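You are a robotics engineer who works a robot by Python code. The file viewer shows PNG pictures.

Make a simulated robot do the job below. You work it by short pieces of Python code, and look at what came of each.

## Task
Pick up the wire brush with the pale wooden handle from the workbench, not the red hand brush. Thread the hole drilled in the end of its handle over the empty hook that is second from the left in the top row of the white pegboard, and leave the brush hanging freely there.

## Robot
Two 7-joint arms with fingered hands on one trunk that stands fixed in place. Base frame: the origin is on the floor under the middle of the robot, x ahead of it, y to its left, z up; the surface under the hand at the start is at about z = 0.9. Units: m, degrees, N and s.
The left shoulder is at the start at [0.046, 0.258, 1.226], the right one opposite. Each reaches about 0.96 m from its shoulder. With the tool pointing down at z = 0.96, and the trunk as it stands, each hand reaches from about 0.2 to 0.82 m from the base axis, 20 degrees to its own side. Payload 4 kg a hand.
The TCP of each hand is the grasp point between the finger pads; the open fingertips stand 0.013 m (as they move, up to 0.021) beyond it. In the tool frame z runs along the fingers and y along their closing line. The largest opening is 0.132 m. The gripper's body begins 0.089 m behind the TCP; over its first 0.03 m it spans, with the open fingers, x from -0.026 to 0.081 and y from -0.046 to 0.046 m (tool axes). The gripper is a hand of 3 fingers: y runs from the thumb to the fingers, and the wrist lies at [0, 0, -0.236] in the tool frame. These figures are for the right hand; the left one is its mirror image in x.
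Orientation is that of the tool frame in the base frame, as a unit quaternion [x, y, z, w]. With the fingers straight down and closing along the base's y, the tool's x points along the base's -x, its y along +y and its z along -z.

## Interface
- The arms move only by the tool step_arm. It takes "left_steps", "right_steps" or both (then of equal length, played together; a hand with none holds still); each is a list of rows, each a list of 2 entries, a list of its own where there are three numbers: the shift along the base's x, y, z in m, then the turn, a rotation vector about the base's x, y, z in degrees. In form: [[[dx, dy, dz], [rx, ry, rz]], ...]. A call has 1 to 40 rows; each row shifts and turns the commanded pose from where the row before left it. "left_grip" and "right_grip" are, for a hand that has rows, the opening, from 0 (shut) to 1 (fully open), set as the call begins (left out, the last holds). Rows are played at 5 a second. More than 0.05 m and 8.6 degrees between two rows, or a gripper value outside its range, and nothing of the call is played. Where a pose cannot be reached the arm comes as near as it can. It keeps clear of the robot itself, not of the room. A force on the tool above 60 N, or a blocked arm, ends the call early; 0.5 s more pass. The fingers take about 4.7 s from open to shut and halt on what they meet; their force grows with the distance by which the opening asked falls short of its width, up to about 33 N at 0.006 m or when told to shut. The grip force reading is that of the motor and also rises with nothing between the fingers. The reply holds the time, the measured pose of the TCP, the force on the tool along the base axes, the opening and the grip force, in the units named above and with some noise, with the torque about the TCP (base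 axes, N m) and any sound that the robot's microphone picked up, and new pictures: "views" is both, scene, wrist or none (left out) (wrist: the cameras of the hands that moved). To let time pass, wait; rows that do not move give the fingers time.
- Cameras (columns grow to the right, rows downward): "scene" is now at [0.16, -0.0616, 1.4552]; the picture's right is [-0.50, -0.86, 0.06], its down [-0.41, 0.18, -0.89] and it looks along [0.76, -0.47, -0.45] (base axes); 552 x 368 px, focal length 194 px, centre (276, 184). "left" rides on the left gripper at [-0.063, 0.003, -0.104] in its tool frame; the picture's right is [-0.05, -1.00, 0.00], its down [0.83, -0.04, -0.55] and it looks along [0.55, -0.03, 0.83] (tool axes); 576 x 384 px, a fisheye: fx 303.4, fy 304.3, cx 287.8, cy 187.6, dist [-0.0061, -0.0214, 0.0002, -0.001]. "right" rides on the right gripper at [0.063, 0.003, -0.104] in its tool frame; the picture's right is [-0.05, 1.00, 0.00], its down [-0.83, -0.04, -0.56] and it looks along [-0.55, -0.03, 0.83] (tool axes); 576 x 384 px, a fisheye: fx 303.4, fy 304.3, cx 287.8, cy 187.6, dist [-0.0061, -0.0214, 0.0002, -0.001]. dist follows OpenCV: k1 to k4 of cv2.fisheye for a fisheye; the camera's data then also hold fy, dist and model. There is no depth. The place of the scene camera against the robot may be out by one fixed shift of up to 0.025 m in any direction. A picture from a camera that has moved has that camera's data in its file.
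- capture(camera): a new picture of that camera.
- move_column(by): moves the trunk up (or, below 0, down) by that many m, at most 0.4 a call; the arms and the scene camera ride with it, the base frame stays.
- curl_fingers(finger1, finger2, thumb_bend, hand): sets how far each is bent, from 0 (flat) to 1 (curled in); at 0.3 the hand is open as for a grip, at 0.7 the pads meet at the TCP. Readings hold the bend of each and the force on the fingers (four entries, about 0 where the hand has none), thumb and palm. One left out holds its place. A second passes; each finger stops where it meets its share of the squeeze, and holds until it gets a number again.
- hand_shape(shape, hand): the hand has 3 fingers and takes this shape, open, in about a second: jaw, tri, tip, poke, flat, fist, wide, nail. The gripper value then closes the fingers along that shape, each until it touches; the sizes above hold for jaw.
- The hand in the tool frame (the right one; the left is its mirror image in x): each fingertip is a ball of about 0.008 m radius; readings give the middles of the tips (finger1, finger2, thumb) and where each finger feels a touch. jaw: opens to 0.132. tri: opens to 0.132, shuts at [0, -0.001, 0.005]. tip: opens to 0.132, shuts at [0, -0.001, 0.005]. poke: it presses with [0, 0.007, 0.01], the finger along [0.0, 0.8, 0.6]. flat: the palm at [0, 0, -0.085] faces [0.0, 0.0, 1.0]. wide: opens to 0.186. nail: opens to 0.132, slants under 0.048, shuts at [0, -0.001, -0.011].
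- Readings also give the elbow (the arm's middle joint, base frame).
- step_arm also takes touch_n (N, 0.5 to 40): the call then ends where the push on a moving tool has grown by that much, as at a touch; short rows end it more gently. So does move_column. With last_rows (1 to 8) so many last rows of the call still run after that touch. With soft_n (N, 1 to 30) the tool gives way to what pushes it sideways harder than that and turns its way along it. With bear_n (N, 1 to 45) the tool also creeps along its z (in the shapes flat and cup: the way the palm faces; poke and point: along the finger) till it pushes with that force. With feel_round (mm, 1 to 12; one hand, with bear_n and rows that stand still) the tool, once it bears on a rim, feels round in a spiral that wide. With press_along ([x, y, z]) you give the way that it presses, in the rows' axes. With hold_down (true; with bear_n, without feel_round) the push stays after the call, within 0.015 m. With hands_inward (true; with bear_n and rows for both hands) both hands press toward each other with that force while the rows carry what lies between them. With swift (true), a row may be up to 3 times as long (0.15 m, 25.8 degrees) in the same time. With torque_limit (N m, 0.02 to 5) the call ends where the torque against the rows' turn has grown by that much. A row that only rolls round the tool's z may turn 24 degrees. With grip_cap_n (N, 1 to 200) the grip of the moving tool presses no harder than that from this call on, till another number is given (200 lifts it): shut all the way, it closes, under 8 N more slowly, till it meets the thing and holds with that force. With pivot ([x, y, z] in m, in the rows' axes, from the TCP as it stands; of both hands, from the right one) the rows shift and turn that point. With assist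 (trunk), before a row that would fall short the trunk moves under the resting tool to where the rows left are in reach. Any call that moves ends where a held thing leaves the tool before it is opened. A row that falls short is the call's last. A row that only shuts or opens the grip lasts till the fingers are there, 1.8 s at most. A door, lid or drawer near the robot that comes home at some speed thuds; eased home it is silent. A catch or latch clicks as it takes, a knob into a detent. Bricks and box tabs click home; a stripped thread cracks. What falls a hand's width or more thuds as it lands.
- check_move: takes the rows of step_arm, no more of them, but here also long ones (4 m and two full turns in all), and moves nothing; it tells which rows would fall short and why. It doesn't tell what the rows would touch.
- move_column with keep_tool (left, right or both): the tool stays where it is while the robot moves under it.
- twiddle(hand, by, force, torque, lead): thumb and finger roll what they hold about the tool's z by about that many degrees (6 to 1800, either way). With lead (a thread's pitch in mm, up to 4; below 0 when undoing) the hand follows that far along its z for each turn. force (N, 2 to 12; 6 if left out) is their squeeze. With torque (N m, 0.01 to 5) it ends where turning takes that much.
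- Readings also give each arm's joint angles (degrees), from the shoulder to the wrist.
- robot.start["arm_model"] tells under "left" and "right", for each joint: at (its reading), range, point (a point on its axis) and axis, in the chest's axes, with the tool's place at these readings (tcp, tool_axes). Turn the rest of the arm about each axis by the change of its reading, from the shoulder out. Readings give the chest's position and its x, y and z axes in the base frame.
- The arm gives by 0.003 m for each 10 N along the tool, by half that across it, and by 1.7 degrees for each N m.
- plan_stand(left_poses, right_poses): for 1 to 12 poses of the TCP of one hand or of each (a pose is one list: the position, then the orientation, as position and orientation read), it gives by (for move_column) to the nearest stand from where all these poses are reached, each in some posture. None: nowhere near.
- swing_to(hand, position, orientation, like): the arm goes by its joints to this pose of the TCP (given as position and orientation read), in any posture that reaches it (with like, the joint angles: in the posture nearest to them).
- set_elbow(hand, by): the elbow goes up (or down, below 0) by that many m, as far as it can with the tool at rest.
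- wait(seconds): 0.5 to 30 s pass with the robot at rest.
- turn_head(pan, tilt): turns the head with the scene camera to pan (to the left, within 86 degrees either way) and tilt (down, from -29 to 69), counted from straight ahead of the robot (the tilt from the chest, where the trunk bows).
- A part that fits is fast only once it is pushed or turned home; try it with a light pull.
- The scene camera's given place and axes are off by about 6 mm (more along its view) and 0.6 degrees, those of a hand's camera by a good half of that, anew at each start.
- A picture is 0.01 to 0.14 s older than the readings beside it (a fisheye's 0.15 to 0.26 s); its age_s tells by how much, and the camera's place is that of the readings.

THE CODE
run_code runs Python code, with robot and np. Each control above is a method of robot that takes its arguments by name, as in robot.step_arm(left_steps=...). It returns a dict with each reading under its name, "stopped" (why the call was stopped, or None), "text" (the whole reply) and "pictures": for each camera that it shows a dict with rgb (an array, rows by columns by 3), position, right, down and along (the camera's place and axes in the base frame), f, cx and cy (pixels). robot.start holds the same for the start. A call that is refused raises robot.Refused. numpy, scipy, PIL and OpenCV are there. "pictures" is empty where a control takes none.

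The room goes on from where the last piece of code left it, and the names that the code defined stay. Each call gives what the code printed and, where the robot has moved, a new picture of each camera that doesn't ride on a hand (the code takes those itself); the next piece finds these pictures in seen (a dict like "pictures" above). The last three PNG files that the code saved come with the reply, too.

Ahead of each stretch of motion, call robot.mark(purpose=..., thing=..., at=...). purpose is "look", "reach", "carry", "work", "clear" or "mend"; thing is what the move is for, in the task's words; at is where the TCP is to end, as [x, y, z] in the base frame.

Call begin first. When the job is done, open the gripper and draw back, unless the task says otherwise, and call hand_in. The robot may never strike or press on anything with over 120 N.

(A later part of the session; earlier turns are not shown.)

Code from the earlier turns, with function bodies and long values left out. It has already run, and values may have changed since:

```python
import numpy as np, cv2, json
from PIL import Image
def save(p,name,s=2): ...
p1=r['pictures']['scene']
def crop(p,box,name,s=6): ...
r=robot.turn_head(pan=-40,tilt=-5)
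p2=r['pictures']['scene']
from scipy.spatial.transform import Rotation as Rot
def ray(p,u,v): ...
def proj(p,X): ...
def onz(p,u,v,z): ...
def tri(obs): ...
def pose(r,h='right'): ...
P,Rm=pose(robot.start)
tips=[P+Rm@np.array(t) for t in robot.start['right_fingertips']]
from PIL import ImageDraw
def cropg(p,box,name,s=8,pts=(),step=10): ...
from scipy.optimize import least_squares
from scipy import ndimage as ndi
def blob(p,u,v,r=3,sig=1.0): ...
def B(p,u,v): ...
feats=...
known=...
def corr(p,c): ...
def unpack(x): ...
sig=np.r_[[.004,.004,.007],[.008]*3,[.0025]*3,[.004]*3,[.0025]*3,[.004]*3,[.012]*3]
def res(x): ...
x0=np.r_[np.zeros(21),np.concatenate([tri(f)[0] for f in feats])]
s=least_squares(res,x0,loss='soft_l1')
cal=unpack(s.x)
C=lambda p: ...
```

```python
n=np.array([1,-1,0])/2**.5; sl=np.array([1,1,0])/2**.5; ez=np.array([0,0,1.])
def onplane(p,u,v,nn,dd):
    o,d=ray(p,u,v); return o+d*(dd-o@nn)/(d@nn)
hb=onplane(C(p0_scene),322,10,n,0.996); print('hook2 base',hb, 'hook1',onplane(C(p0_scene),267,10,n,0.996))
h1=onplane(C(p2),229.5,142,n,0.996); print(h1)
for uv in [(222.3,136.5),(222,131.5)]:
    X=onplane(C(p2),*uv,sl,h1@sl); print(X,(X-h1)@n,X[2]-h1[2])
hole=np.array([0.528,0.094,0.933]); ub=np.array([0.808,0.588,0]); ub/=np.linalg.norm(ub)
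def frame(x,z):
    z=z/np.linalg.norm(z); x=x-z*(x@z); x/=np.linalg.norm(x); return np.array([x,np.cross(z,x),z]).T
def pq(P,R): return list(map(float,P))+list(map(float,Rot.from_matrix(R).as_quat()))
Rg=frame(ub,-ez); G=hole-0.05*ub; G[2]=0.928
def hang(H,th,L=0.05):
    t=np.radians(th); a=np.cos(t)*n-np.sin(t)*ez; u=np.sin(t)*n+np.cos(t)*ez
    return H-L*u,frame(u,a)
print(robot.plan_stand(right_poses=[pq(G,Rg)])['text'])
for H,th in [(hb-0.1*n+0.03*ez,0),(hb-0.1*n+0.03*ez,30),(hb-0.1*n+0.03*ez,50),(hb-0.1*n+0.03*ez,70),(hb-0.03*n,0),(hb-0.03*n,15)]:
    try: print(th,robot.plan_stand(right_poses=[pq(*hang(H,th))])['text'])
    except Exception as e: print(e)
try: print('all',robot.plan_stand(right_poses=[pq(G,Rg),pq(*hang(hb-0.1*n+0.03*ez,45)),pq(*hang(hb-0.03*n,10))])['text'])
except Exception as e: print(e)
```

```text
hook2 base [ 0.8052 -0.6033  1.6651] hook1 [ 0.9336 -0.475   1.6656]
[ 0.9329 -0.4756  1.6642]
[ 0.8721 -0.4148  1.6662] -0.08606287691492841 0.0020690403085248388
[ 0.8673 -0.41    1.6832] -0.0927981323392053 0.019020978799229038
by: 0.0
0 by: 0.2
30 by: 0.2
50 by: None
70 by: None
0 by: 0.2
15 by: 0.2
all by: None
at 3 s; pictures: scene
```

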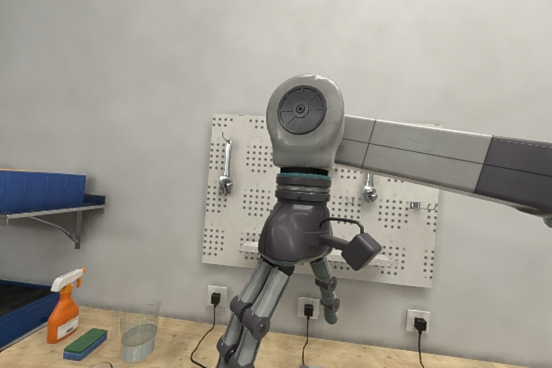

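```python
def grasp_R(ub,a):
    t=np.radians(a); return frame(np.cos(t)*ub+np.sin(t)*ez, np.sin(t)*ub-np.cos(t)*ez)
def rows_from(poses):
    rows=[]
    for (P0,R0),(P1,R1) in zip(poses[:-1],poses[1:]):
        rows.append([list(map(float,P1-P0)),list(map(float,np.degrees(Rot.from_matrix(R1@R0.T).as_rotvec())))])
    return rows
def ease(N,k=0.25):
    t=(np.arange(N)+.5)/N; v=np.minimum(1,np.minimum(t,1-t)/k+0.15); s=np.r_[0,np.cumsum(v)]; return s/s[-1]
def line(P0,R0,P1,R1,N):
    rv=Rot.from_matrix(R1@R0.T).as_rotvec()
    return [(P0+(P1-P0)*s,Rot.from_rotvec(rv*s).as_matrix()@R0) for s in ease(N)]
def mx(rows): return max(np.linalg.norm(r[0]) for r in rows),max(np.linalg.norm(r[1]) for r in rows)
def show(r):
    print('stopped',r['stopped'])
    for k in r:
        if k.startswith('right') or k.startswith('trunk') or k=='chest position': print(k,r[k])
P0,R0=pose(r)
Rg=grasp_R(ub,22); G=hole-0.055*ub; G[2]=0.926
Ppre=G+0.13*ez-0.02*ub
yaw=np.arctan2(ub[1],ub[0])+np.pi
Rflat=Rot.from_rotvec(ez*yaw).as_matrix()@R0
rv=Rot.from_matrix(Rflat.T@Rg).as_rotvec()
ps=[(P0+(Ppre-P0)*s,Rot.from_rotvec(ez*yaw*s).as_matrix()@R0@Rot.from_rotvec(rv*s**2).as_matrix()) for s in ease(30,0.12)]
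rows=rows_from(ps); print(mx(rows),Ppre)
print(robot.check_move(right_steps=rows+rows_from(line(Ppre,Rg,G,Rg,5)))['text'])
def hang(H,th,L=0.055,a=22):
    t=np.radians(th); u=np.sin(t)*n+np.cos(t)*ez; t=np.radians(th-a)
    return H-L*u,frame(np.sin(t)*n+np.cos(t)*ez,np.cos(t)*n-np.sin(t)*ez)
for H,th in [(hb-0.1*n+0.035*ez,45),(hb-0.1*n+0.035*ez,55),(hb-0.1*n+0.035*ez,65),(hb-0.03*n,0)]:
    print(th,robot.plan_stand(right_poses=[pq(*hang(H,th))])['text'])
```

```text
(np.float64(0.016297490318876957), np.float64(8.030660473862815)) [0.4674 0.0499 1.056 ]
right hand would fall short: row 18, 19, 20, 21, 22, 23, 24, 25, 26, 27, 30, 33, 34 (row 18: joint 2 at its end (1 is at the shoulder); short by 0.013 m and 7.0 degrees; another posture of the arm reaches the last pose; with assist the robot looks for a place from which the rows are in reach)
right fingertips at the last pose, as now bent (base frame): [[0.536, 0.011, 0.928], [0.518, -0.002, 0.919], [0.439, 0.124, 0.925]]
45 by: 0.2
55 by: 0.2
65 by: None
0 by: 0.2
at 3 s; pictures: scene
```

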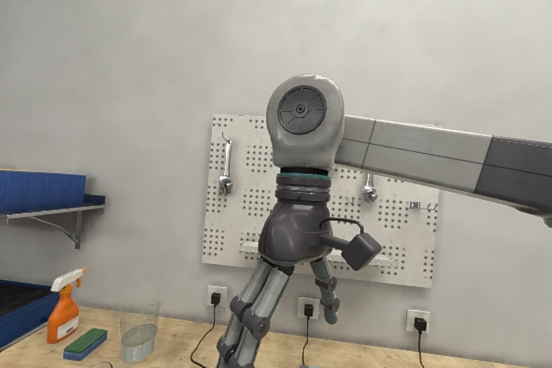

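```python
am=robot.start['arm_model']['right']
AT=np.array(am['at']);RG=np.array(am['range']);PT=np.array(am['point']);AX=np.array(am['axis']);AX/=np.linalg.norm(AX,axis=1)[:,None]
def fk(q,cp,ca,full=False):
    R=np.eye(3);t=np.zeros(3);pts=[]
    for i in range(7):
        pts.append(R@PT[i]+t)
        Ri=Rot.from_rotvec(AX[i]*np.radians(q[i]-AT[i])).as_matrix()
        t=t+R@(PT[i]-Ri@PT[i]);R=R@Ri
    A=np.array(ca).T
    P=A@(R@np.array(am['tcp'])+t)+cp; Rt=A@R@np.array(am['tool_axes']).T
    if full: return P,Rt,np.array([A@x+cp for x in pts])
    return P,Rt
cp0=np.array(r['chest position']);ca0=np.array(r['chest axes'])
print(fk(r['right_joint angles'],cp0,ca0,True))
def ik(P,R,q0,cp,ca,w=1e-4):
    def f(q):
        p,Rr=fk(q,cp,ca); return np.r_[(p-P)*5,Rot.from_matrix(Rr@R.T).as_rotvec(),w*(q-q0)/3]
    s=least_squares(f,np.clip(q0,RG[:,0]+2.1,RG[:,1]-2.1),bounds=(RG[:,0]+2,RG[:,1]-2)); return s.x,np.linalg.norm(s.fun[:6])
rng=np.random.default_rng(0)
def sols(P,R,cp,ca,N=30):
    out=[]
    for i in range(N):
        q,e=ik(P,R,rng.uniform(RG[:,0],RG[:,1]),cp,ca)
        if e<0.01: out.append(q)
    out.sort(key=lambda q:q[1])
    for q in out: print(np.round(q),fk(q,cp,ca,True)[2][3])
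print('grasp');sols(G,Rg,cp0,ca0)
print('hang');sols(*hang(hb-0.1*n+0.035*ez,50),cp0+[0,0,.2],ca0)
print('hang0');sols(*hang(hb-0.04*n,0),cp0+[0,0,.2],ca0)
```

```text
(array([ 0.3171, -0.2591,  1.3434]), array([[-1.    ,  0.0014,  0.0024],
       [ 0.0013,  1.    ,  0.0007],
       [-0.0024,  0.0007, -1.    ]]), array([[ 0.047 , -0.1849,  1.2262],
       [ 0.047 , -0.2584,  1.2262],
       [ 0.0341, -0.3287,  1.2988],
       [ 0.0303, -0.4833,  1.4822],
       [ 0.1357, -0.4415,  1.5309],
       [ 0.3166, -0.2593,  1.5798],
       [ 0.3167, -0.2592,  1.5248]]))
grasp
[  17.  -21.  -39.  109.  -11. -109.   89.] [ 0.1306 -0.1181  0.9267]
[  17.  -21.  -39.  109.  -11. -109.   89.] [ 0.1306 -0.1181  0.9267]
[  19.  -19.  -40.  110.   -9. -109.   92.] [ 0.1379 -0.1291  0.9239]
[ 121.   13. -128.  121.   70.  -44.  170.] [ 0.36   -0.3107  1.3515]
[  47.   13.  -64.  117.   33. -100.  131.] [ 0.2796 -0.3099  0.982 ]
[  56.   17.  -57.  104. -137.   94.  -61.] [ 0.3131 -0.3329  1.0261]
[ 105.   19. -108.  100. -102.   58.  -40.] [ 0.3752 -0.3426  1.2661]
[ 103.   20. -107.  101. -103.   60.  -40.] [ 0.3754 -0.3451  1.2588]
[  64.   20.  -65.  103. -131.   89.  -56.] [ 0.3318 -0.3473  1.0607]
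[ 67.  22. -80. 119.  47. -88. 144.] [ 0.3332 -0.3579  1.0695]
[  84.   23.  -86.  101. -116.   75.  -46.] [ 0.3655 -0.3619  1.1609]
hang
[111. -21.  54.  58. -86. -70.  96.] [ 0.3583 -0.1605  1.5259]
[111. -21.  54.  58. -86. -70.  96.] [ 0.3583 -0.1605  1.5259]
[  98.  -10.   33.   79.  120.   85. -100.] [ 0.3842 -0.2193  1.4608]
[164.  -7. 145.  68.  -5.  38. -64.] [ 0.2003 -0.236   1.7302]
[ 96.  -5.  27.  79. 125.  89. -98.] [ 0.387  -0.2428  1.4505]
[ 95.  -3.  25.  78. 128.  91. -96.] [ 0.3875 -0.2538  1.4468]
[ 95.   1.   7.  62. -42. -92. 106.] [ 0.3871 -0.2662  1.4526]
[ 95.   4.   2.  62. -37. -94. 108.] [ 0.3867 -0.2814  1.4486]
[ 94.   6.  -2.  63. -33. -95. 109.] [ 0.3859 -0.2928  1.4463]
[ 94.  13. -13.  65. -21. -99. 115.] [ 0.38   -0.3306  1.4432]
[ 101.   34.  -45.   72.   13. -103.  134.] [ 0.3398 -0.4276  1.4717]
[ 147.   42. -113.   59. -116.   82.  -39.] [ 0.23   -0.4632  1.6286]
[ 148.   44. -122.   80.   64.  -83.  161.] [ 0.2252 -0.4733  1.6223]
[117.  44. -76.  76.  37. -98. 148.] [ 0.2906 -0.4744  1.5283]
[ 134.   45.  -89.   61. -131.   89.  -43.] [ 0.2544 -0.4751  1.5887]
[ 144.   45. -117.   79.   61.  -85.  160.] [ 0.2326 -0.4775  1.6104]
[128.  46. -92.  78.  47. -93. 154.] [ 0.2666 -0.4825  1.5603]
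[ 133.   46. -100.   78.   52.  -91.  156.] [ 0.2555 -0.4831  1.576 ]
[-19. 145.  35.  81.  79. -71. 165.] [ 0.1953 -0.4386  1.6751]
[-23. 145.  42.  58. -98.  72. -37.] [ 0.2077 -0.436   1.6691]
[-19. 145.  35.  81.  79. -71. 165.] [ 0.1953 -0.4386  1.6751]
[-23. 145.  42.  58. -98.  72. -37.] [ 0.2077 -0.436   1.6691]
[-23. 145.  42.  58. -98.  72. -37.] [ 0.2077 -0.436   1.6691]
[-19. 145.  35.  81.  79. -71. 165.] [ 0.1953 -0.4386  1.6751]
hang0
[ 120.  -21.  115.   65. -103.   27.   74.] [ 0.3512 -0.1633  1.5481]
[  77.  -13.   54.   72. -160.    2. -170.] [ 0.3718 -0.2076  1.335 ]
[  77.  -13.   54.   72. -162.    2. -168.] [ 0.3717 -0.2078  1.3345]
[ 69.  -4.  37.  82. 145.  17. -99.] [ 0.3616 -0.2561  1.2942]
[ 71.  -3.  31.  65. -94. -16. 144.] [ 0.366  -0.2538  1.3053]
[ 68.   3.  19.  65. -83. -23. 144.] [ 0.3586 -0.289   1.2906]
[ 67.   7.  15.  65. -79. -26. 145.] [ 0.3546 -0.3053  1.2863]
[ 65.  13.   5.  65. -71. -31. 148.] [ 0.3457 -0.3388  1.2824]
[ 65.  15.   3.  65. -69. -33. 149.] [ 0.3429 -0.3488  1.2824]
[ 65.  18.  -1.  66. -67. -35. 151.] [ 0.3389 -0.3623  1.2833]
[ 64.  20.  -4.  66. -65. -37. 152.] [ 0.3357 -0.3727  1.2847]
[ 71.  42. -38.  68. -43. -52. 168.] [ 0.2992 -0.4696  1.3357]
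[ 73.  44. -42.  68. -41. -53. 170.] [ 0.2955 -0.4774  1.3444]
[ 73.  44. -42.  68. -41. -53. 170.] [ 0.2955 -0.4774  1.3444]
[ 73.  46. -29.  81. 150.  55. -32.] [ 0.2857 -0.4914  1.3545]
[ 80.  50. -41.  81. 154.  58. -26.] [ 0.2769 -0.5067  1.3829]
[ 129.   51. -136.   75.   -6.  -66. -155.] [ 0.2537 -0.5084  1.5318]
[ 121.   54. -123.   74.  -11.  -65. -160.] [ 0.2564 -0.5162  1.5041]
[ 103.   55.  -95.   72.  -20.  -63. -170.] [ 0.2649 -0.5198  1.45  ]
[ 103.   55.  -96.   72.  -20.  -63. -170.] [ 0.2649 -0.5198  1.4501]
[ -51.  129.   44.   75.   -6.  -66. -155.] [ 0.2537 -0.5084  1.5319]
[ -35.  145.    9.   78.   11.  -65. -135.] [ 0.2551 -0.4492  1.6177]
[ -35.  145.    9.   78.   11.  -65. -135.] [ 0.2551 -0.4492  1.6178]
[ -35.  145.    9.   78.   11.  -65. -135.] [ 0.2551 -0.4491  1.6179]
at 3 s; pictures: none, as the robot has not moved
```

```python
q0=np.array(r['right_joint angles'])
for like in ([67,25,-75,119,40,-90,140],[84,28,-86,101,-116,75,-46]):
    qp,e=ik(Ppre,Rg,np.array(like,float),cp0,ca0); print(np.round(qp),e, np.round(ik(G,Rg,qp,cp0,ca0)[0]))
    for s_ in np.linspace(0,1,11):
        p,R_,pts=fk(q0+(qp-q0)*s_,cp0,ca0,True); d=(Ppre-P0)/np.linalg.norm(Ppre-P0); w=p-P0
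        print(round(s_,1),p,R_[:,2],pts[3],round(np.linalg.norm(w-d*(w@d)),3))
    q=ik(*hang(hb-0.1*n+0.035*ez,55),np.array([110,40,-70,70,qp[4],qp[5],qp[6]]),cp0+[0,0,.2],ca0)[0]
    for H,th in [(hb-0.1*n+0.035*ez,55),(hb-0.085*n,30),(hb-0.07*n,10),(hb-0.04*n,5),(hb-0.04*n,0)]:
        q,e=ik(*hang(H,th),q,cp0+[0,0,.2],ca0); print(th,np.round(q),round(e,4))
```

```text
[  72.   19.  -66.  125.   59. -104.  146.] 2.2511139467703933e-06 [ 63.  21. -78. 119.  45. -90. 142.]
0.0 [ 0.3171 -0.2591  1.3434] [ 0.0024  0.0007 -1.    ] [ 0.0303 -0.4833  1.4822] 0.002
0.1 [ 0.3665 -0.2309  1.3649] [ 0.1988  0.491  -0.8482] [ 0.0222 -0.5331  1.427 ] 0.057
0.2 [ 0.419  -0.2269  1.419 ] [ 0.3741  0.8022 -0.4652] [ 0.0271 -0.5699  1.3638] 0.131
0.3 [ 0.4761 -0.2588  1.4708] [ 0.5226  0.8521 -0.0284] [ 0.0461 -0.5919  1.2979] 0.201
0.4 [ 0.5419 -0.3079  1.4846] [0.6637 0.696  0.274 ] [ 0.0783 -0.598   1.2346] 0.265
0.5 [ 0.6136 -0.3352  1.4451] [0.806  0.4865 0.3372] [ 0.1214 -0.5879  1.1787] 0.321
0.6 [ 0.6745 -0.3075  1.3629] [0.9123 0.3707 0.1742] [ 0.1718 -0.5623  1.1343] 0.352
0.7 [ 0.6976 -0.2198  1.264 ] [ 0.912   0.3911 -0.1235] [ 0.225  -0.5226  1.104 ] 0.331
0.8 [ 0.6632 -0.1019  1.1725] [ 0.7625  0.4615 -0.4534] [ 0.2761 -0.4708  1.089 ] 0.249
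0.9 [ 0.576  -0.0005  1.1013] [ 0.5126  0.435  -0.7403] [ 0.3202 -0.4096  1.0889] 0.125
1.0 [0.4674 0.0499 1.056 ] [ 0.3029  0.2204 -0.9272] [ 0.3534 -0.3421  1.1016] 0.0
55 [ 119.   42.  -75.   71.   41. -100.  146.] 0.0
30 [108.  55. -82.  89.  17. -84. 161.] 0.0
10 [ 91.  55. -72.  83. -13. -70. 170.] 0.0
5 [ 81.  49. -57.  73. -26. -60. 170.] 0.0
0 [ 73.  44. -42.  68. -41. -53. 170.] 0.0
[  94.   24.  -78.  106. -105.   85.  -46.] 1.151641595282547e-06 [  84.   23.  -86.  101. -116.   75.  -46.]
0.0 [ 0.3171 -0.2591  1.3434] [ 0.0024  0.0007 -1.    ] [ 0.0303 -0.4833  1.4822] 0.002
0.1 [ 0.3367 -0.3236  1.3291] [ 0.0893  0.1212 -0.9886] [ 0.0141 -0.5315  1.4279] 0.06
0.2 [ 0.3579 -0.368   1.2955] [ 0.147   0.2295 -0.9622] [ 0.0148 -0.5678  1.3662] 0.12
0.3 [ 0.385  -0.3849  1.2502] [ 0.1743  0.323  -0.9302] [ 0.0336 -0.5904  1.3036] 0.168
0.4 [ 0.4173 -0.3712  1.2025] [ 0.1745  0.3966 -0.9012] [ 0.0694 -0.5982  1.2466] 0.199
0.5 [ 0.4506 -0.3286  1.1602] [ 0.1555  0.4435 -0.8827] [ 0.1186 -0.591   1.2011] 0.206
0.6 [ 0.4782 -0.2628  1.1278] [ 0.1305  0.4575 -0.8796] [ 0.1761 -0.5693  1.1712] 0.19
0.7 [ 0.4945 -0.1825  1.1052] [ 0.117   0.4359 -0.8924] [ 0.2359 -0.5344  1.1591] 0.153
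0.8 [ 0.4965 -0.0977  1.0888] [ 0.1333  0.3816 -0.9147] [ 0.2916 -0.4882  1.1647] 0.104
0.9 [ 0.4857 -0.0178  1.0738] [ 0.1937  0.3045 -0.9326] [ 0.3374 -0.4329  1.1859] 0.05
1.0 [0.4674 0.0499 1.056 ] [ 0.3029  0.2204 -0.9272] [ 0.3689 -0.3712  1.2187] 0.0
55 [ 131.   42.  -81.   55. -133.   93.  -48.] 0.0
30 [ 124.   55.  -88.   81. -153.   80.  -30.] 0.0
10 [ 145.   48. -132.   82. -162.   68.    2.] 0.0
5 [ 145.   39. -145.   74. -162.   63.   15.] 0.0061
0 [ 143.   37. -145.   71. -162.   65.   16.] 0.0808
at 3 s; pictures: none, as the robot has not moved
```

```python
robot.mark(purpose="reach",thing="wire brush with the pale wooden handle",at=G.tolist())
try:
    r=robot.swing_to(hand='right',position=pq(Ppre,Rg)[:3],orientation=pq(Ppre,Rg)[3:],like=[72,19,-66,125,59,-104,146])
    show(r)
    pa=robot.capture(camera='right')['pictures']['right']; pa['cam']='right'; save(pa,'right.png')
    p3=robot.capture(camera='scene')['pictures']['scene']; p3['cam']='scene'; cropg(p3,(200,105,450,215),'c1.png',6)
except robot.Refused as e: print('refused',e)
```

```text
refused it found no way there; nothing moved
at 3 s; pictures: scene
```

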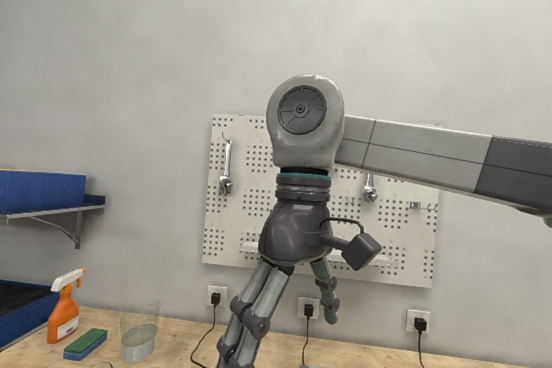

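```python
from scipy.optimize import minimize
qp=ik(Ppre,Rg,np.array([76,21,-72,125,61,-101,148.]),cp0,ca0)[0]; print(qp)
def seg(qa,qb,N=9):
    L=[fk(qa+(qb-qa)*s_,cp0,ca0,True) for s_ in np.linspace(0,1,N)]
    Pp=np.array([l[0] for l in L]); d=Pp[-1]-Pp[0]; d/=np.linalg.norm(d); w=Pp-Pp[0]
    return Pp,np.linalg.norm(w-np.outer(w@d,d),axis=1).max(),np.linalg.norm(np.diff(Pp,axis=0),axis=1).sum(),L
def cost(f):
    qv=q0+(qp-q0)*f; c=0
    for a_,b_ in ((q0,qv),(qv,qp)):
        Pp,dev,ln,L=seg(a_,b_); c+=ln+50*max(0,dev-0.14)**2+0.002*np.abs(b_-a_).max()+50*max(0,min(Pp[0,2],Pp[-1,2])-Pp[:,2].min()-0.02)**2
        c+=20*np.sum(np.maximum(0,0.35-np.linalg.norm(Pp-[0.41,0.257,1.47],axis=1))**2)
    return c
s=minimize(cost,np.ones(7)*0.55,method='SLSQP',bounds=[(-0.1,1.1)]*7,options=dict(maxiter=40))
qv=q0+(qp-q0)*s.x; print(s.x,qv)
for a_,b_ in ((q0,qv),(qv,qp)):
    Pp,dev,ln,L=seg(a_,b_); print(dev,ln)
    for l in L: print(l[0],l[1][:,2],l[1][:,0],l[2][3],l[2][5])
```

```text
[ 76.4206  21.2925 -69.5179 125.2759  61.926  -99.9481 147.7268]
[0.238  0.6496 0.7978 1.1    0.5888 0.3721 0.5499] [ 30.6839  61.6289 -50.5711 126.9734  22.5269  26.2297 135.5168]
0.06057156534179924 0.3441768243760357
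[ 0.3171 -0.2591  1.3434] [ 0.0024  0.0007 -1.    ] [-1.      0.0013 -0.0024] [ 0.0303 -0.4833  1.4822] [ 0.3166 -0.2593  1.5798]
[ 0.3361 -0.2527  1.3214] [-0.0201  0.3422 -0.9394] [-0.9956  0.079   0.05  ] [ 0.0331 -0.5246  1.4391] [ 0.3409 -0.3337  1.5435]
[ 0.3579 -0.2416  1.3081] [-0.0258  0.6402 -0.7678] [-0.9768  0.1471  0.1554] [ 0.0394 -0.5577  1.3897] [ 0.3641 -0.3929  1.4896]
[ 0.3837 -0.2301  1.2998] [-0.0094  0.8555 -0.5176] [-0.9327  0.1791  0.313 ] [ 0.0493 -0.5814  1.3358] [ 0.386  -0.4324  1.4221]
[ 0.4133 -0.2191  1.29  ] [ 0.0326  0.9707 -0.238 ] [-0.8499  0.1523  0.5044] [ 0.0627 -0.595   1.2794] [ 0.4056 -0.4486  1.3463]
[ 0.4448 -0.205   1.2725] [0.0994 0.9948 0.0188] [-0.7151  0.0583  0.6966] [ 0.0792 -0.598   1.2225] [ 0.4213 -0.4402  1.268 ]
[ 0.4737 -0.1807  1.2435] [0.1824 0.9602 0.2112] [-0.519  -0.0884  0.8502] [ 0.0983 -0.5904  1.1671] [ 0.4307 -0.4077  1.1936]
[ 0.493  -0.139   1.2041] [0.2631 0.9104 0.3193] [-0.2619 -0.2512  0.9319] [ 0.1192 -0.5727  1.1151] [ 0.4308 -0.3542  1.1285]
[ 0.4934 -0.0759  1.1596] [0.3144 0.8834 0.3473] [ 0.0412 -0.3782  0.9248] [ 0.141  -0.5457  1.0681] [ 0.4191 -0.2848  1.0774]
0.09510049270605636 0.2907382737875428
[ 0.4934 -0.0759  1.1596] [0.3144 0.8834 0.3473] [ 0.0412 -0.3782  0.9248] [ 0.141  -0.5457  1.0681] [ 0.4191 -0.2848  1.0774]
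[ 0.5337 -0.0482  1.1482] [0.4296 0.875  0.223 ] [ 0.1656 -0.3191  0.9331] [ 0.1681 -0.5281  1.0559] [ 0.4321 -0.255   1.0954]
[ 0.5596 -0.018   1.1325] [0.4965 0.8655 0.0664] [ 0.3042 -0.2451  0.9205] [ 0.1974 -0.5083  1.0492] [ 0.4422 -0.2226  1.1168]
[0.57   0.013  1.1141] [ 0.5144  0.8498 -0.1146] [ 0.442  -0.1482  0.8847] [ 0.2278 -0.4865  1.0482] [ 0.4484 -0.1879  1.1411]
[0.5655 0.0411 1.0947] [ 0.4895  0.8153 -0.3093] [ 0.5644 -0.0258  0.8251] [ 0.2582 -0.4628  1.053 ] [ 0.4497 -0.1516  1.1677]
[0.5484 0.062  1.0763] [ 0.4353  0.7453 -0.5049] [0.6596 0.1177 0.7424] [ 0.2875 -0.4376  1.0636] [ 0.4455 -0.1142  1.1957]
[0.523  0.0715 1.0616] [ 0.3715  0.6255 -0.686 ] [0.721  0.2712 0.6377] [ 0.3147 -0.4109  1.0797] [ 0.4351 -0.0764  1.2238]
[0.4944 0.0673 1.0536] [ 0.3206  0.449  -0.834 ] [0.7487 0.4193 0.5135] [ 0.3387 -0.3831  1.1006] [ 0.4185 -0.0389  1.2507]
[0.4674 0.0499 1.056 ] [ 0.3029  0.2204 -0.9272] [0.7497 0.5456 0.3746] [ 0.3587 -0.3542  1.1258] [ 0.3957 -0.0023  1.2752]
at 3 s; pictures: none, as the robot has not moved
```

```python
print('button',tri([(C(p1),865/2,333/2),(C(p0_scene),868/2,663/2),(C(p0_left),1097/2,347/2)]))
print('handle',tri([(C(p1),782/2,228/2),(C(p0_scene),735/2,547/2),(C(p0_right),289/2,170/2)]))
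qp=ik(Ppre,Rg,np.array([88,21,-80,125,68,-92,154.]),cp0,ca0)[0]; print(qp, ik(G,Rg,qp,cp0,ca0)[0],fk(ik(G,Rg,qp,cp0,ca0)[0],cp0,ca0,True)[2][3])
def cost(f):
    qv=q0+(qp-q0)*f; c=0
    for a_,b_ in ((q0,qv),(qv,qp)):
        Pp,dev,ln,L=seg(a_,b_); c+=ln+50*max(0,dev-0.14)**2+0.002*np.abs(b_-a_).max()+50*max(0,min(Pp[0,2],Pp[-1,2])-Pp[:,2].min()-0.02)**2
        c+=20*np.sum(np.maximum(0,0.35-np.linalg.norm(Pp-[0.41,0.257,1.47],axis=1))**2)
        c+=200*sum(max(0,1.15-l[2][3:,2].min())**2 for l in L)
    return c
s=minimize(cost,np.ones(7)*0.55,method='SLSQP',bounds=[(-0.1,1.1)]*7,options=dict(maxiter=40))
qv=q0+(qp-q0)*s.x; print(s.x,qv)
for a_,b_ in ((q0,qv),(qv,qp)):
    Pp,dev,ln,L=seg(a_,b_); print(dev,ln)
    for l in L: print(l[0],l[1][:,2],l[1][:,0],l[2][3],l[2][5])
```

```text
button (array([ 0.1947, -0.5214,  0.9915]), [array([0.2, 0.1]), array([-0.2,  0.6]), array([ 0.3, -0. ])])
handle (array([ 0.3386, -0.4655,  1.0484]), [array([-0.4, -0.3]), array([-0.1,  0.1]), array([-0.6, -0.6])])
[ 87.5614  25.0949 -78.4699 125.7442  68.5344 -90.705  151.6158] [ 78.1261  24.2651 -90.4679 119.4626  52.7189 -80.0522 150.4827] [ 0.3537 -0.3692  1.1258]
[0.6917 0.5991 0.9067 1.1    0.4785 0.4856 0.5498] [ 65.6213  69.7175 -68.8903 127.4886  15.1129   7.9122 137.6514]
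0.08187662551050172 0.3620521734218548
[ 0.3171 -0.2591  1.3434] [ 0.0024  0.0007 -1.    ] [-1.      0.0013 -0.0024] [ 0.0303 -0.4833  1.4822] [ 0.3166 -0.2593  1.5798]
[ 0.3416 -0.2585  1.3336] [ 0.0733  0.3336 -0.9398] [-0.9916  0.1249 -0.033 ] [ 0.0162 -0.5216  1.441 ] [ 0.3243 -0.3374  1.5558]
[ 0.3702 -0.2534  1.3329] [ 0.1515  0.6178 -0.7716] [-0.9684  0.2491  0.0094] [ 0.0116 -0.5531  1.3943] [ 0.3344 -0.3994  1.5153]
[ 0.4025 -0.2472  1.3369] [ 0.2241  0.8159 -0.533 ] [-0.9316  0.3399  0.1288] [ 0.0175 -0.5768  1.345 ] [ 0.3496 -0.4401  1.4629]
[ 0.438  -0.2393  1.3388] [ 0.2874  0.9164 -0.2784] [-0.877   0.3686  0.3082] [ 0.0339 -0.592   1.2963] [ 0.3701 -0.4559  1.4046]
[ 0.4752 -0.2246  1.3319] [ 0.3446  0.9366 -0.0622] [-0.7928  0.3259  0.515 ] [ 0.06   -0.5984  1.2512] [ 0.3938 -0.4461  1.3466]
[ 0.5105 -0.1962  1.3117] [0.3979 0.9142 0.0761] [-0.6639  0.2297  0.7117] [ 0.0942 -0.596   1.2125] [ 0.4165 -0.4123  1.2937]
[ 0.5369 -0.1487  1.2769] [0.4405 0.8899 0.1182] [-0.4811  0.1229  0.868 ] [ 0.1344 -0.5852  1.1823] [ 0.4328 -0.3591  1.2489]
[ 0.5454 -0.0831  1.2278] [0.4555 0.8879 0.0646] [-0.2529  0.0595  0.9657] [ 0.178  -0.5668  1.1621] [ 0.4378 -0.293   1.2125]
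0.08804911428289025 0.3148902508170706
[ 0.5454 -0.0831  1.2278] [0.4555 0.8879 0.0646] [-0.2529  0.0595  0.9657] [ 0.178  -0.5668  1.1621] [ 0.4378 -0.293   1.2125]
[ 0.5748 -0.0632  1.22  ] [0.5433 0.8395 0.0049] [-0.0909  0.053   0.9945] [ 0.2067 -0.5511  1.1541] [ 0.4464 -0.2617  1.2188]
[ 0.5932 -0.0398  1.2029] [ 0.5975  0.7958 -0.0987] [0.0821 0.0617 0.9947] [ 0.2348 -0.5326  1.1494] [ 0.4519 -0.2279  1.2262]
[ 0.5989 -0.0139  1.1788] [ 0.6137  0.7536 -0.2356] [0.2548 0.0935 0.9625] [ 0.262  -0.5115  1.1481] [ 0.4538 -0.1921  1.2345]
[0.5914 0.0117 1.1505] [ 0.5915  0.7041 -0.3928] [0.4148 0.152  0.8971] [ 0.2876 -0.488   1.1499] [ 0.4516 -0.1548  1.2433]
[0.5716 0.0338 1.1211] [ 0.5362  0.6355 -0.5555] [0.5508 0.2352 0.8008] [ 0.3111 -0.4622  1.1547] [ 0.4448 -0.1164  1.2523]
[0.5418 0.0489 1.0935] [ 0.4588  0.5359 -0.7087] [0.6541 0.3362 0.6776] [ 0.3321 -0.4346  1.1623] [ 0.4333 -0.0778  1.261 ]
[0.5056 0.0546 1.0709] [ 0.375   0.3978 -0.8373] [0.7201 0.4438 0.5333] [ 0.3502 -0.4052  1.1722] [ 0.4169 -0.0395  1.2688]
[0.4674 0.0499 1.056 ] [ 0.3029  0.2204 -0.9272] [0.7497 0.5456 0.3746] [ 0.3651 -0.3745  1.1842] [ 0.3957 -0.0023  1.2752]
at 3 s; pictures: none, as the robot has not moved
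```

```python
qp=ik(Ppre,Rg,np.array([96,24,-85,126,73,-83,154.]),cp0,ca0)[0]
qv=np.array([77,68,-76,128,17,8,139.])
ok=True
for a_,b_ in ((q0,qv),(qv,qp)):
    Pp,dev,ln,L=seg(a_,b_); ez_=min(l[2][3,2] for l in L); print(dev,ln,ez_,Pp[-1]); ok&=(dev<0.15 and ez_>1.185)
print(qp,ok)
if ok:
    Pv,Rv=fk(qv,cp0,ca0)
    robot.mark(purpose="reach",thing="wire brush with the pale wooden handle",at=G.tolist())
    r=robot.swing_to(hand='right',position=pq(Pv,Rv)[:3],orientation=pq(Pv,Rv)[3:],like=qv.tolist()); print(r['stopped'],r['right_joint angles'],r['right_elbow'])
    if r['stopped'] is None:
        pv=robot.capture(camera='right')['pictures']['right']; pv['cam']='right'; save(pv,'via.png')
        r=robot.swing_to(hand='right',position=pq(Ppre,Rg)[:3],orientation=pq(Ppre,Rg)[3:],like=qp.tolist())
    show(r)
    pa=robot.capture(camera='right')['pictures']['right']; pa['cam']='right'; save(pa,'right.png')
    p3=robot.capture(camera='scene')['pictures']['scene']; p3['cam']='scene'; cropg(p3,(200,105,450,215),'c1.png',6)
```

```text
0.0880882508878022 0.3652779811071078 1.1822432674353003 [ 0.5325 -0.0581  1.2645]
0.08555000872724462 0.3195615268071117 1.1801157050743878 [0.4674 0.0499 1.056 ]
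[ 96.0745  26.6435 -85.4736 125.9834  72.8369 -83.8126 153.7981] False
at 3 s; pictures: none, as the robot has not moved
```

```python
Pv,Rv=fk(qv,cp0,ca0)
robot.mark(purpose="reach",thing="wire brush with the pale wooden handle",at=G.tolist())
r=robot.swing_to(hand='right',position=pq(Pv,Rv)[:3],orientation=pq(Pv,Rv)[3:],like=qv.tolist()); print(r['stopped'],r['right_joint angles'],r['right_elbow'])
if r['stopped'] is None:
    r=robot.swing_to(hand='right',position=pq(Ppre,Rg)[:3],orientation=pq(Ppre,Rg)[3:],like=qp.tolist())
show(r)
def cap(c):
    rr=robot.capture(camera=c); p=rr['pictures'][c]; p['cam']=c
    if 'right_position' in rr: p['tool']=pose(rr)
    return p
pa=cap('right'); save(pa,'right.png')
p3=cap('scene'); cropg(p3,(200,105,450,215),'c1.png',6)
```

```text
None [-32.7, 119.8, 37.4, 135.3, 92.2, 24.7, 83.6] [0.1811, -0.5445, 1.3579]
stopped stopped (right hand): the arm was blocked (forearm on something outside); the commanded pose is now the measured one
right_position [0.5284, -0.0208, 1.0926]
right_orientation [0.853, 0.166, 0.251, -0.427]
right_wrist_force [0.2, 0.0, -0.3]
right_wrist_torque [-0.01, 0.0, 0.02]
right_grip_width 0.1321
right_grasp_force 0.1
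right_shape jaw
right_bend [0.3, 0.3, 0.3]
right_finger forces [0.1, 0.0, 0.1, 0.1, 0.0, 0.1]
right_fingertips [[0.011, 0.0742, 0.0054], [-0.0126, 0.0741, 0.005], [-0.0002, -0.0756, 0.0042]]
right_joint angles [57.7, 51.1, -51.0, 130.4, 78.2, -50.6, 136.2]
right_elbow [0.2418, -0.5073, 1.0988]
trunk travel left (down, up) [-0.258, 0.204]
chest position [0.0091, 0.0004, 1.2299]
at 11 s; pictures: scene, right.png, c1.png
```

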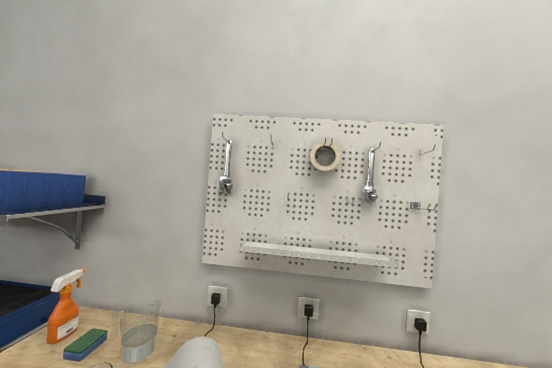

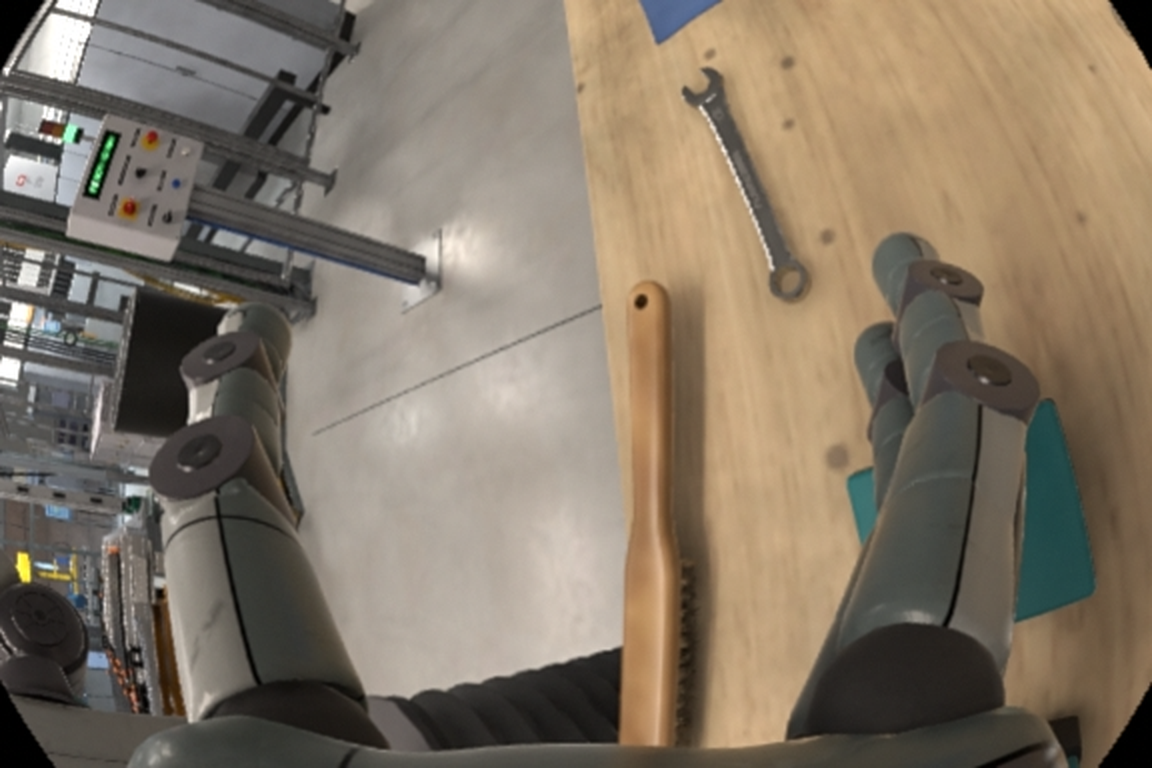

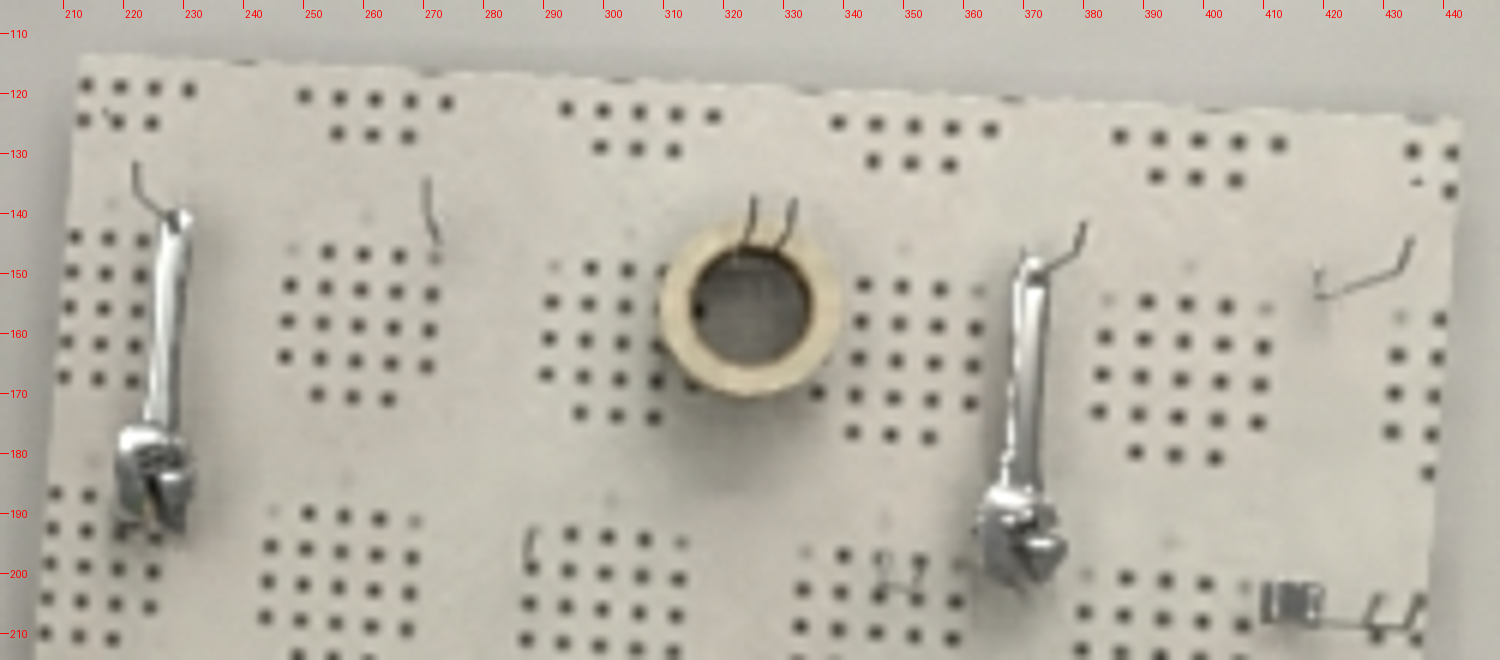

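```python
print(r['text'])
robot.mark(purpose="mend",thing="forearm touched the tester; raise the elbow clear",at=r['right_position'])
r=robot.set_elbow(hand='right',by=0.13); show(r)
robot.mark(purpose="look",thing="the tester that the forearm touched, and the wire brush",at=r['right_position'])
r=robot.turn_head(pan=-25,tilt=58)
p4=r['pictures']['scene'];p4['cam']='scene'; save(p4,'scene.png')
pl=cap('left'); save(pl,'left.png')
```

```text
clock: 11.2
left_position: [0.4116, 0.2579, 1.4459]
left_orientation: [-0.001, 1.0, 0.0, -0.001]
left_wrist_force: [-0.6, -1.0, 0.4]
left_wrist_torque: [-0.01, -0.02, -0.03]
left_grip_width: 0.1318
left_grasp_force: 0.1
left_shape: jaw
left_bend: [0.3, 0.3, 0.3]
left_finger forces: [0.0, 0.1, 0.0, 0.0, 0.0, 0.0]
left_fingertips: [[-0.0119, 0.0736, 0.0052], [0.0118, 0.0735, 0.0046], [-0.0002, -0.0746, 0.0035]]
left_joint angles: [-3.4, 146.5, 37.6, 75.4, -35.5, 113.5, -67.3]
left_elbow: [0.1195, 0.4284, 1.5135]
right_position: [0.5284, -0.0208, 1.0926]
right_orientation: [0.853, 0.166, 0.251, -0.427]
right_wrist_force: [0.2, 0.0, -0.3]
right_wrist_torque: [-0.01, 0.0, 0.02]
right_grip_width: 0.1321
right_grasp_force: 0.1
right_shape: jaw
right_bend: [0.3, 0.3, 0.3]
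right_finger forces: [0.1, 0.0, 0.1, 0.1, 0.0, 0.1]
right_fingertips: [[0.011, 0.0742, 0.0054], [-0.0126, 0.0741, 0.005], [-0.0002, -0.0756, 0.0042]]
right_joint angles: [57.7, 51.1, -51.0, 130.4, 78.2, -50.6, 136.2]
right_elbow: [0.2418, -0.5073, 1.0988]
the right forearm leant on something, up to 21 N
trunk travel left (down, up): [-0.258, 0.204]
chest position: [0.0091, 0.0004, 1.2299]
chest axes: [[0.9939, 0.0, -0.1106], [0.0, 1.0, 0.0], [0.1106, 0.0, 0.9939]]
head pan, tilt: [-40.1, -4.9]
stops so far: 1
stopped (right hand): the arm was blocked (forearm on something outside); the commanded pose is now the measured one
stopped None
right_position [0.5284, -0.0213, 1.0928]
right_orientation [0.853, 0.166, 0.25, -0.426]
right_wrist_force [0.1, 0.0, 0.2]
right_wrist_torque [-0.03, -0.03, 0.02]
right_grip_width 0.1321
right_grasp_force 0.1
right_shape jaw
right_bend [0.3, 0.3, 0.3]
right_finger forces [0.1, 0.0, 0.0, 0.0, 0.1, 0.0]
right_fingertips [[0.011, 0.0742, 0.0054], [-0.0126, 0.0741, 0.005], [-0.0002, -0.0756, 0.0042]]
right_joint angles [96.2, 59.4, -92.0, 130.5, 87.7, -29.1, 139.6]
right_elbow [0.2449, -0.5325, 1.2263]
trunk travel left (down, up) [-0.258, 0.204]
chest position [0.0093, 0.0006, 1.2301]
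at 15 s; pictures: scene, scene.png, left.png
```

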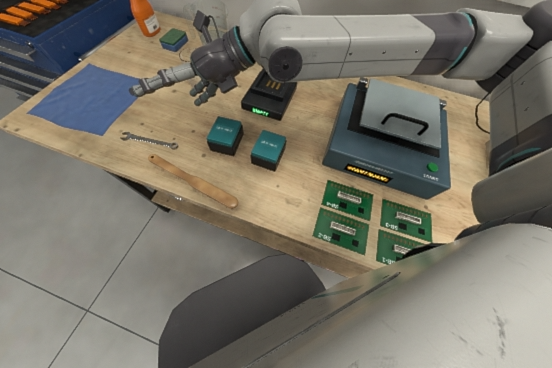

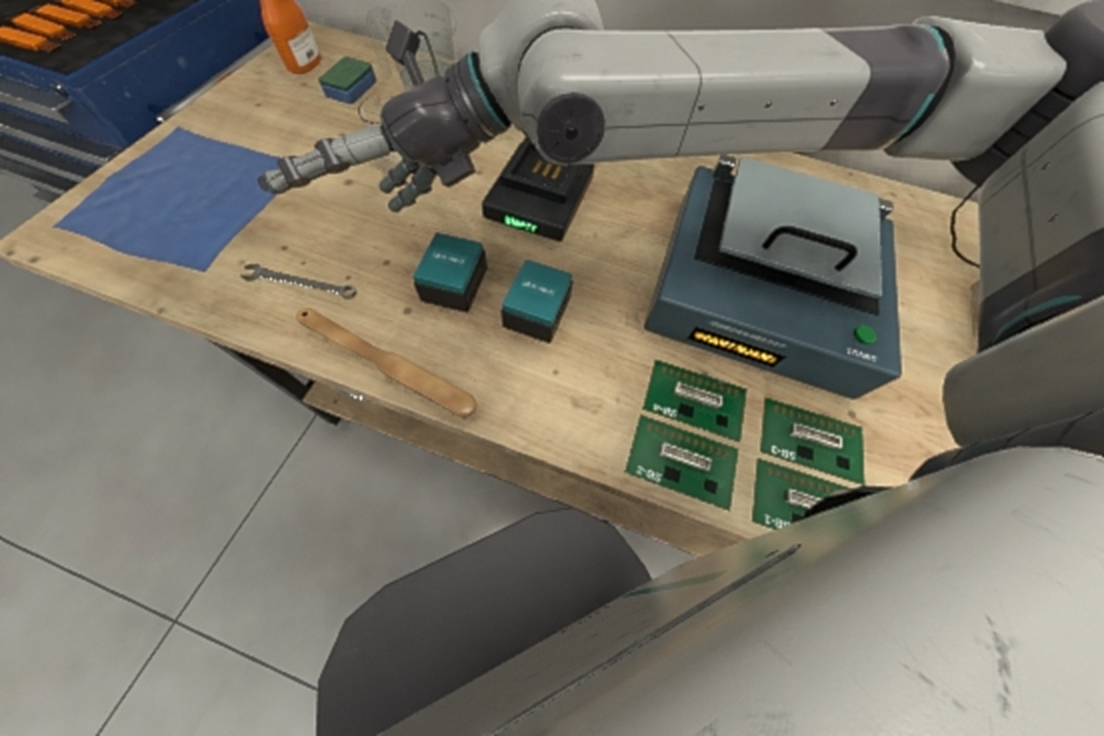

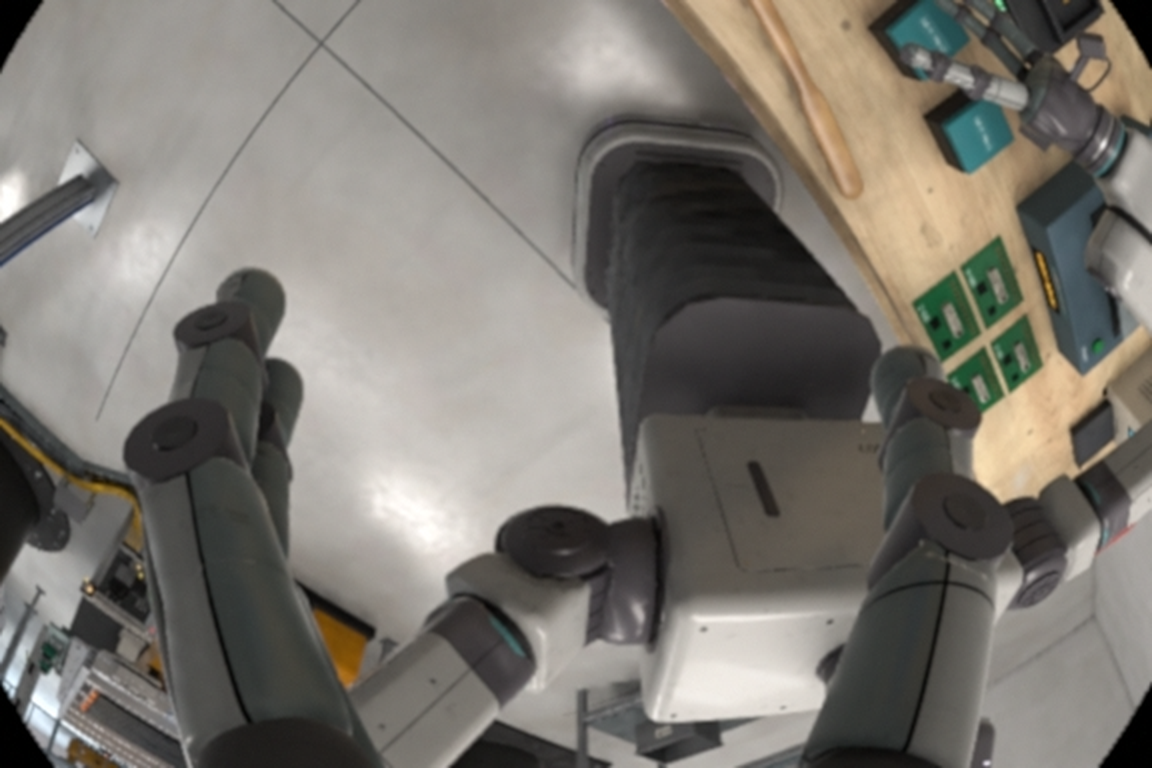

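```python
def avg(c,N=6):
    ps=[cap(c) for i in range(N)]; p=dict(ps[-1]); p['rgb']=np.mean([q['rgb'].astype(float) for q in ps],0)
    for k in ('position','right','down','along'): p[k]=np.mean([q[k] for q in ps],0)
    return p
pb=avg('right')
cropg(pb,(300,130,360,190),'c1.png',14,step=5)
cropg(pb,(295,130,375,380),'c2.png',5)
cropg(p3,(410,138,442,162),'c3.png',30,step=2)
print(tri([(C(pb),)+blob(pb,320,151,sig=2),(C(p1),)+blob(p1,152,156),(C(p4),)+blob(p4,152,156),(C(p0_scene),)+blob(p0_scene,207/2,699/2)]))
print('knot',tri([(C(pb),)+blob(pb,419,228,sig=3),(C(p1),)+blob(p1,407/2,309/2),(C(p0_left),)+blob(p0_left,423,13),(C(p0_right),)+blob(p0_right,403,135)]))
print(C(pb)['position'],pb.get('tool'))
```

```text
(array([0.526 , 0.0935, 0.9369]), [array([2.4, 2.9]), array([-0.6, -0.4]), array([-0.7, -0.3]), array([-0.7,  0.2])])
knot (array([ 0.5117, -0.0251,  0.8965]), [array([1.4, 3.3]), array([-0.4, -0.3]), array([-0.6, -0.5]), array([0.4, 0.2])])
[ 0.5528 -0.1054  1.1816] None
at 15 s; pictures: c1.png, c2.png, c3.png
```

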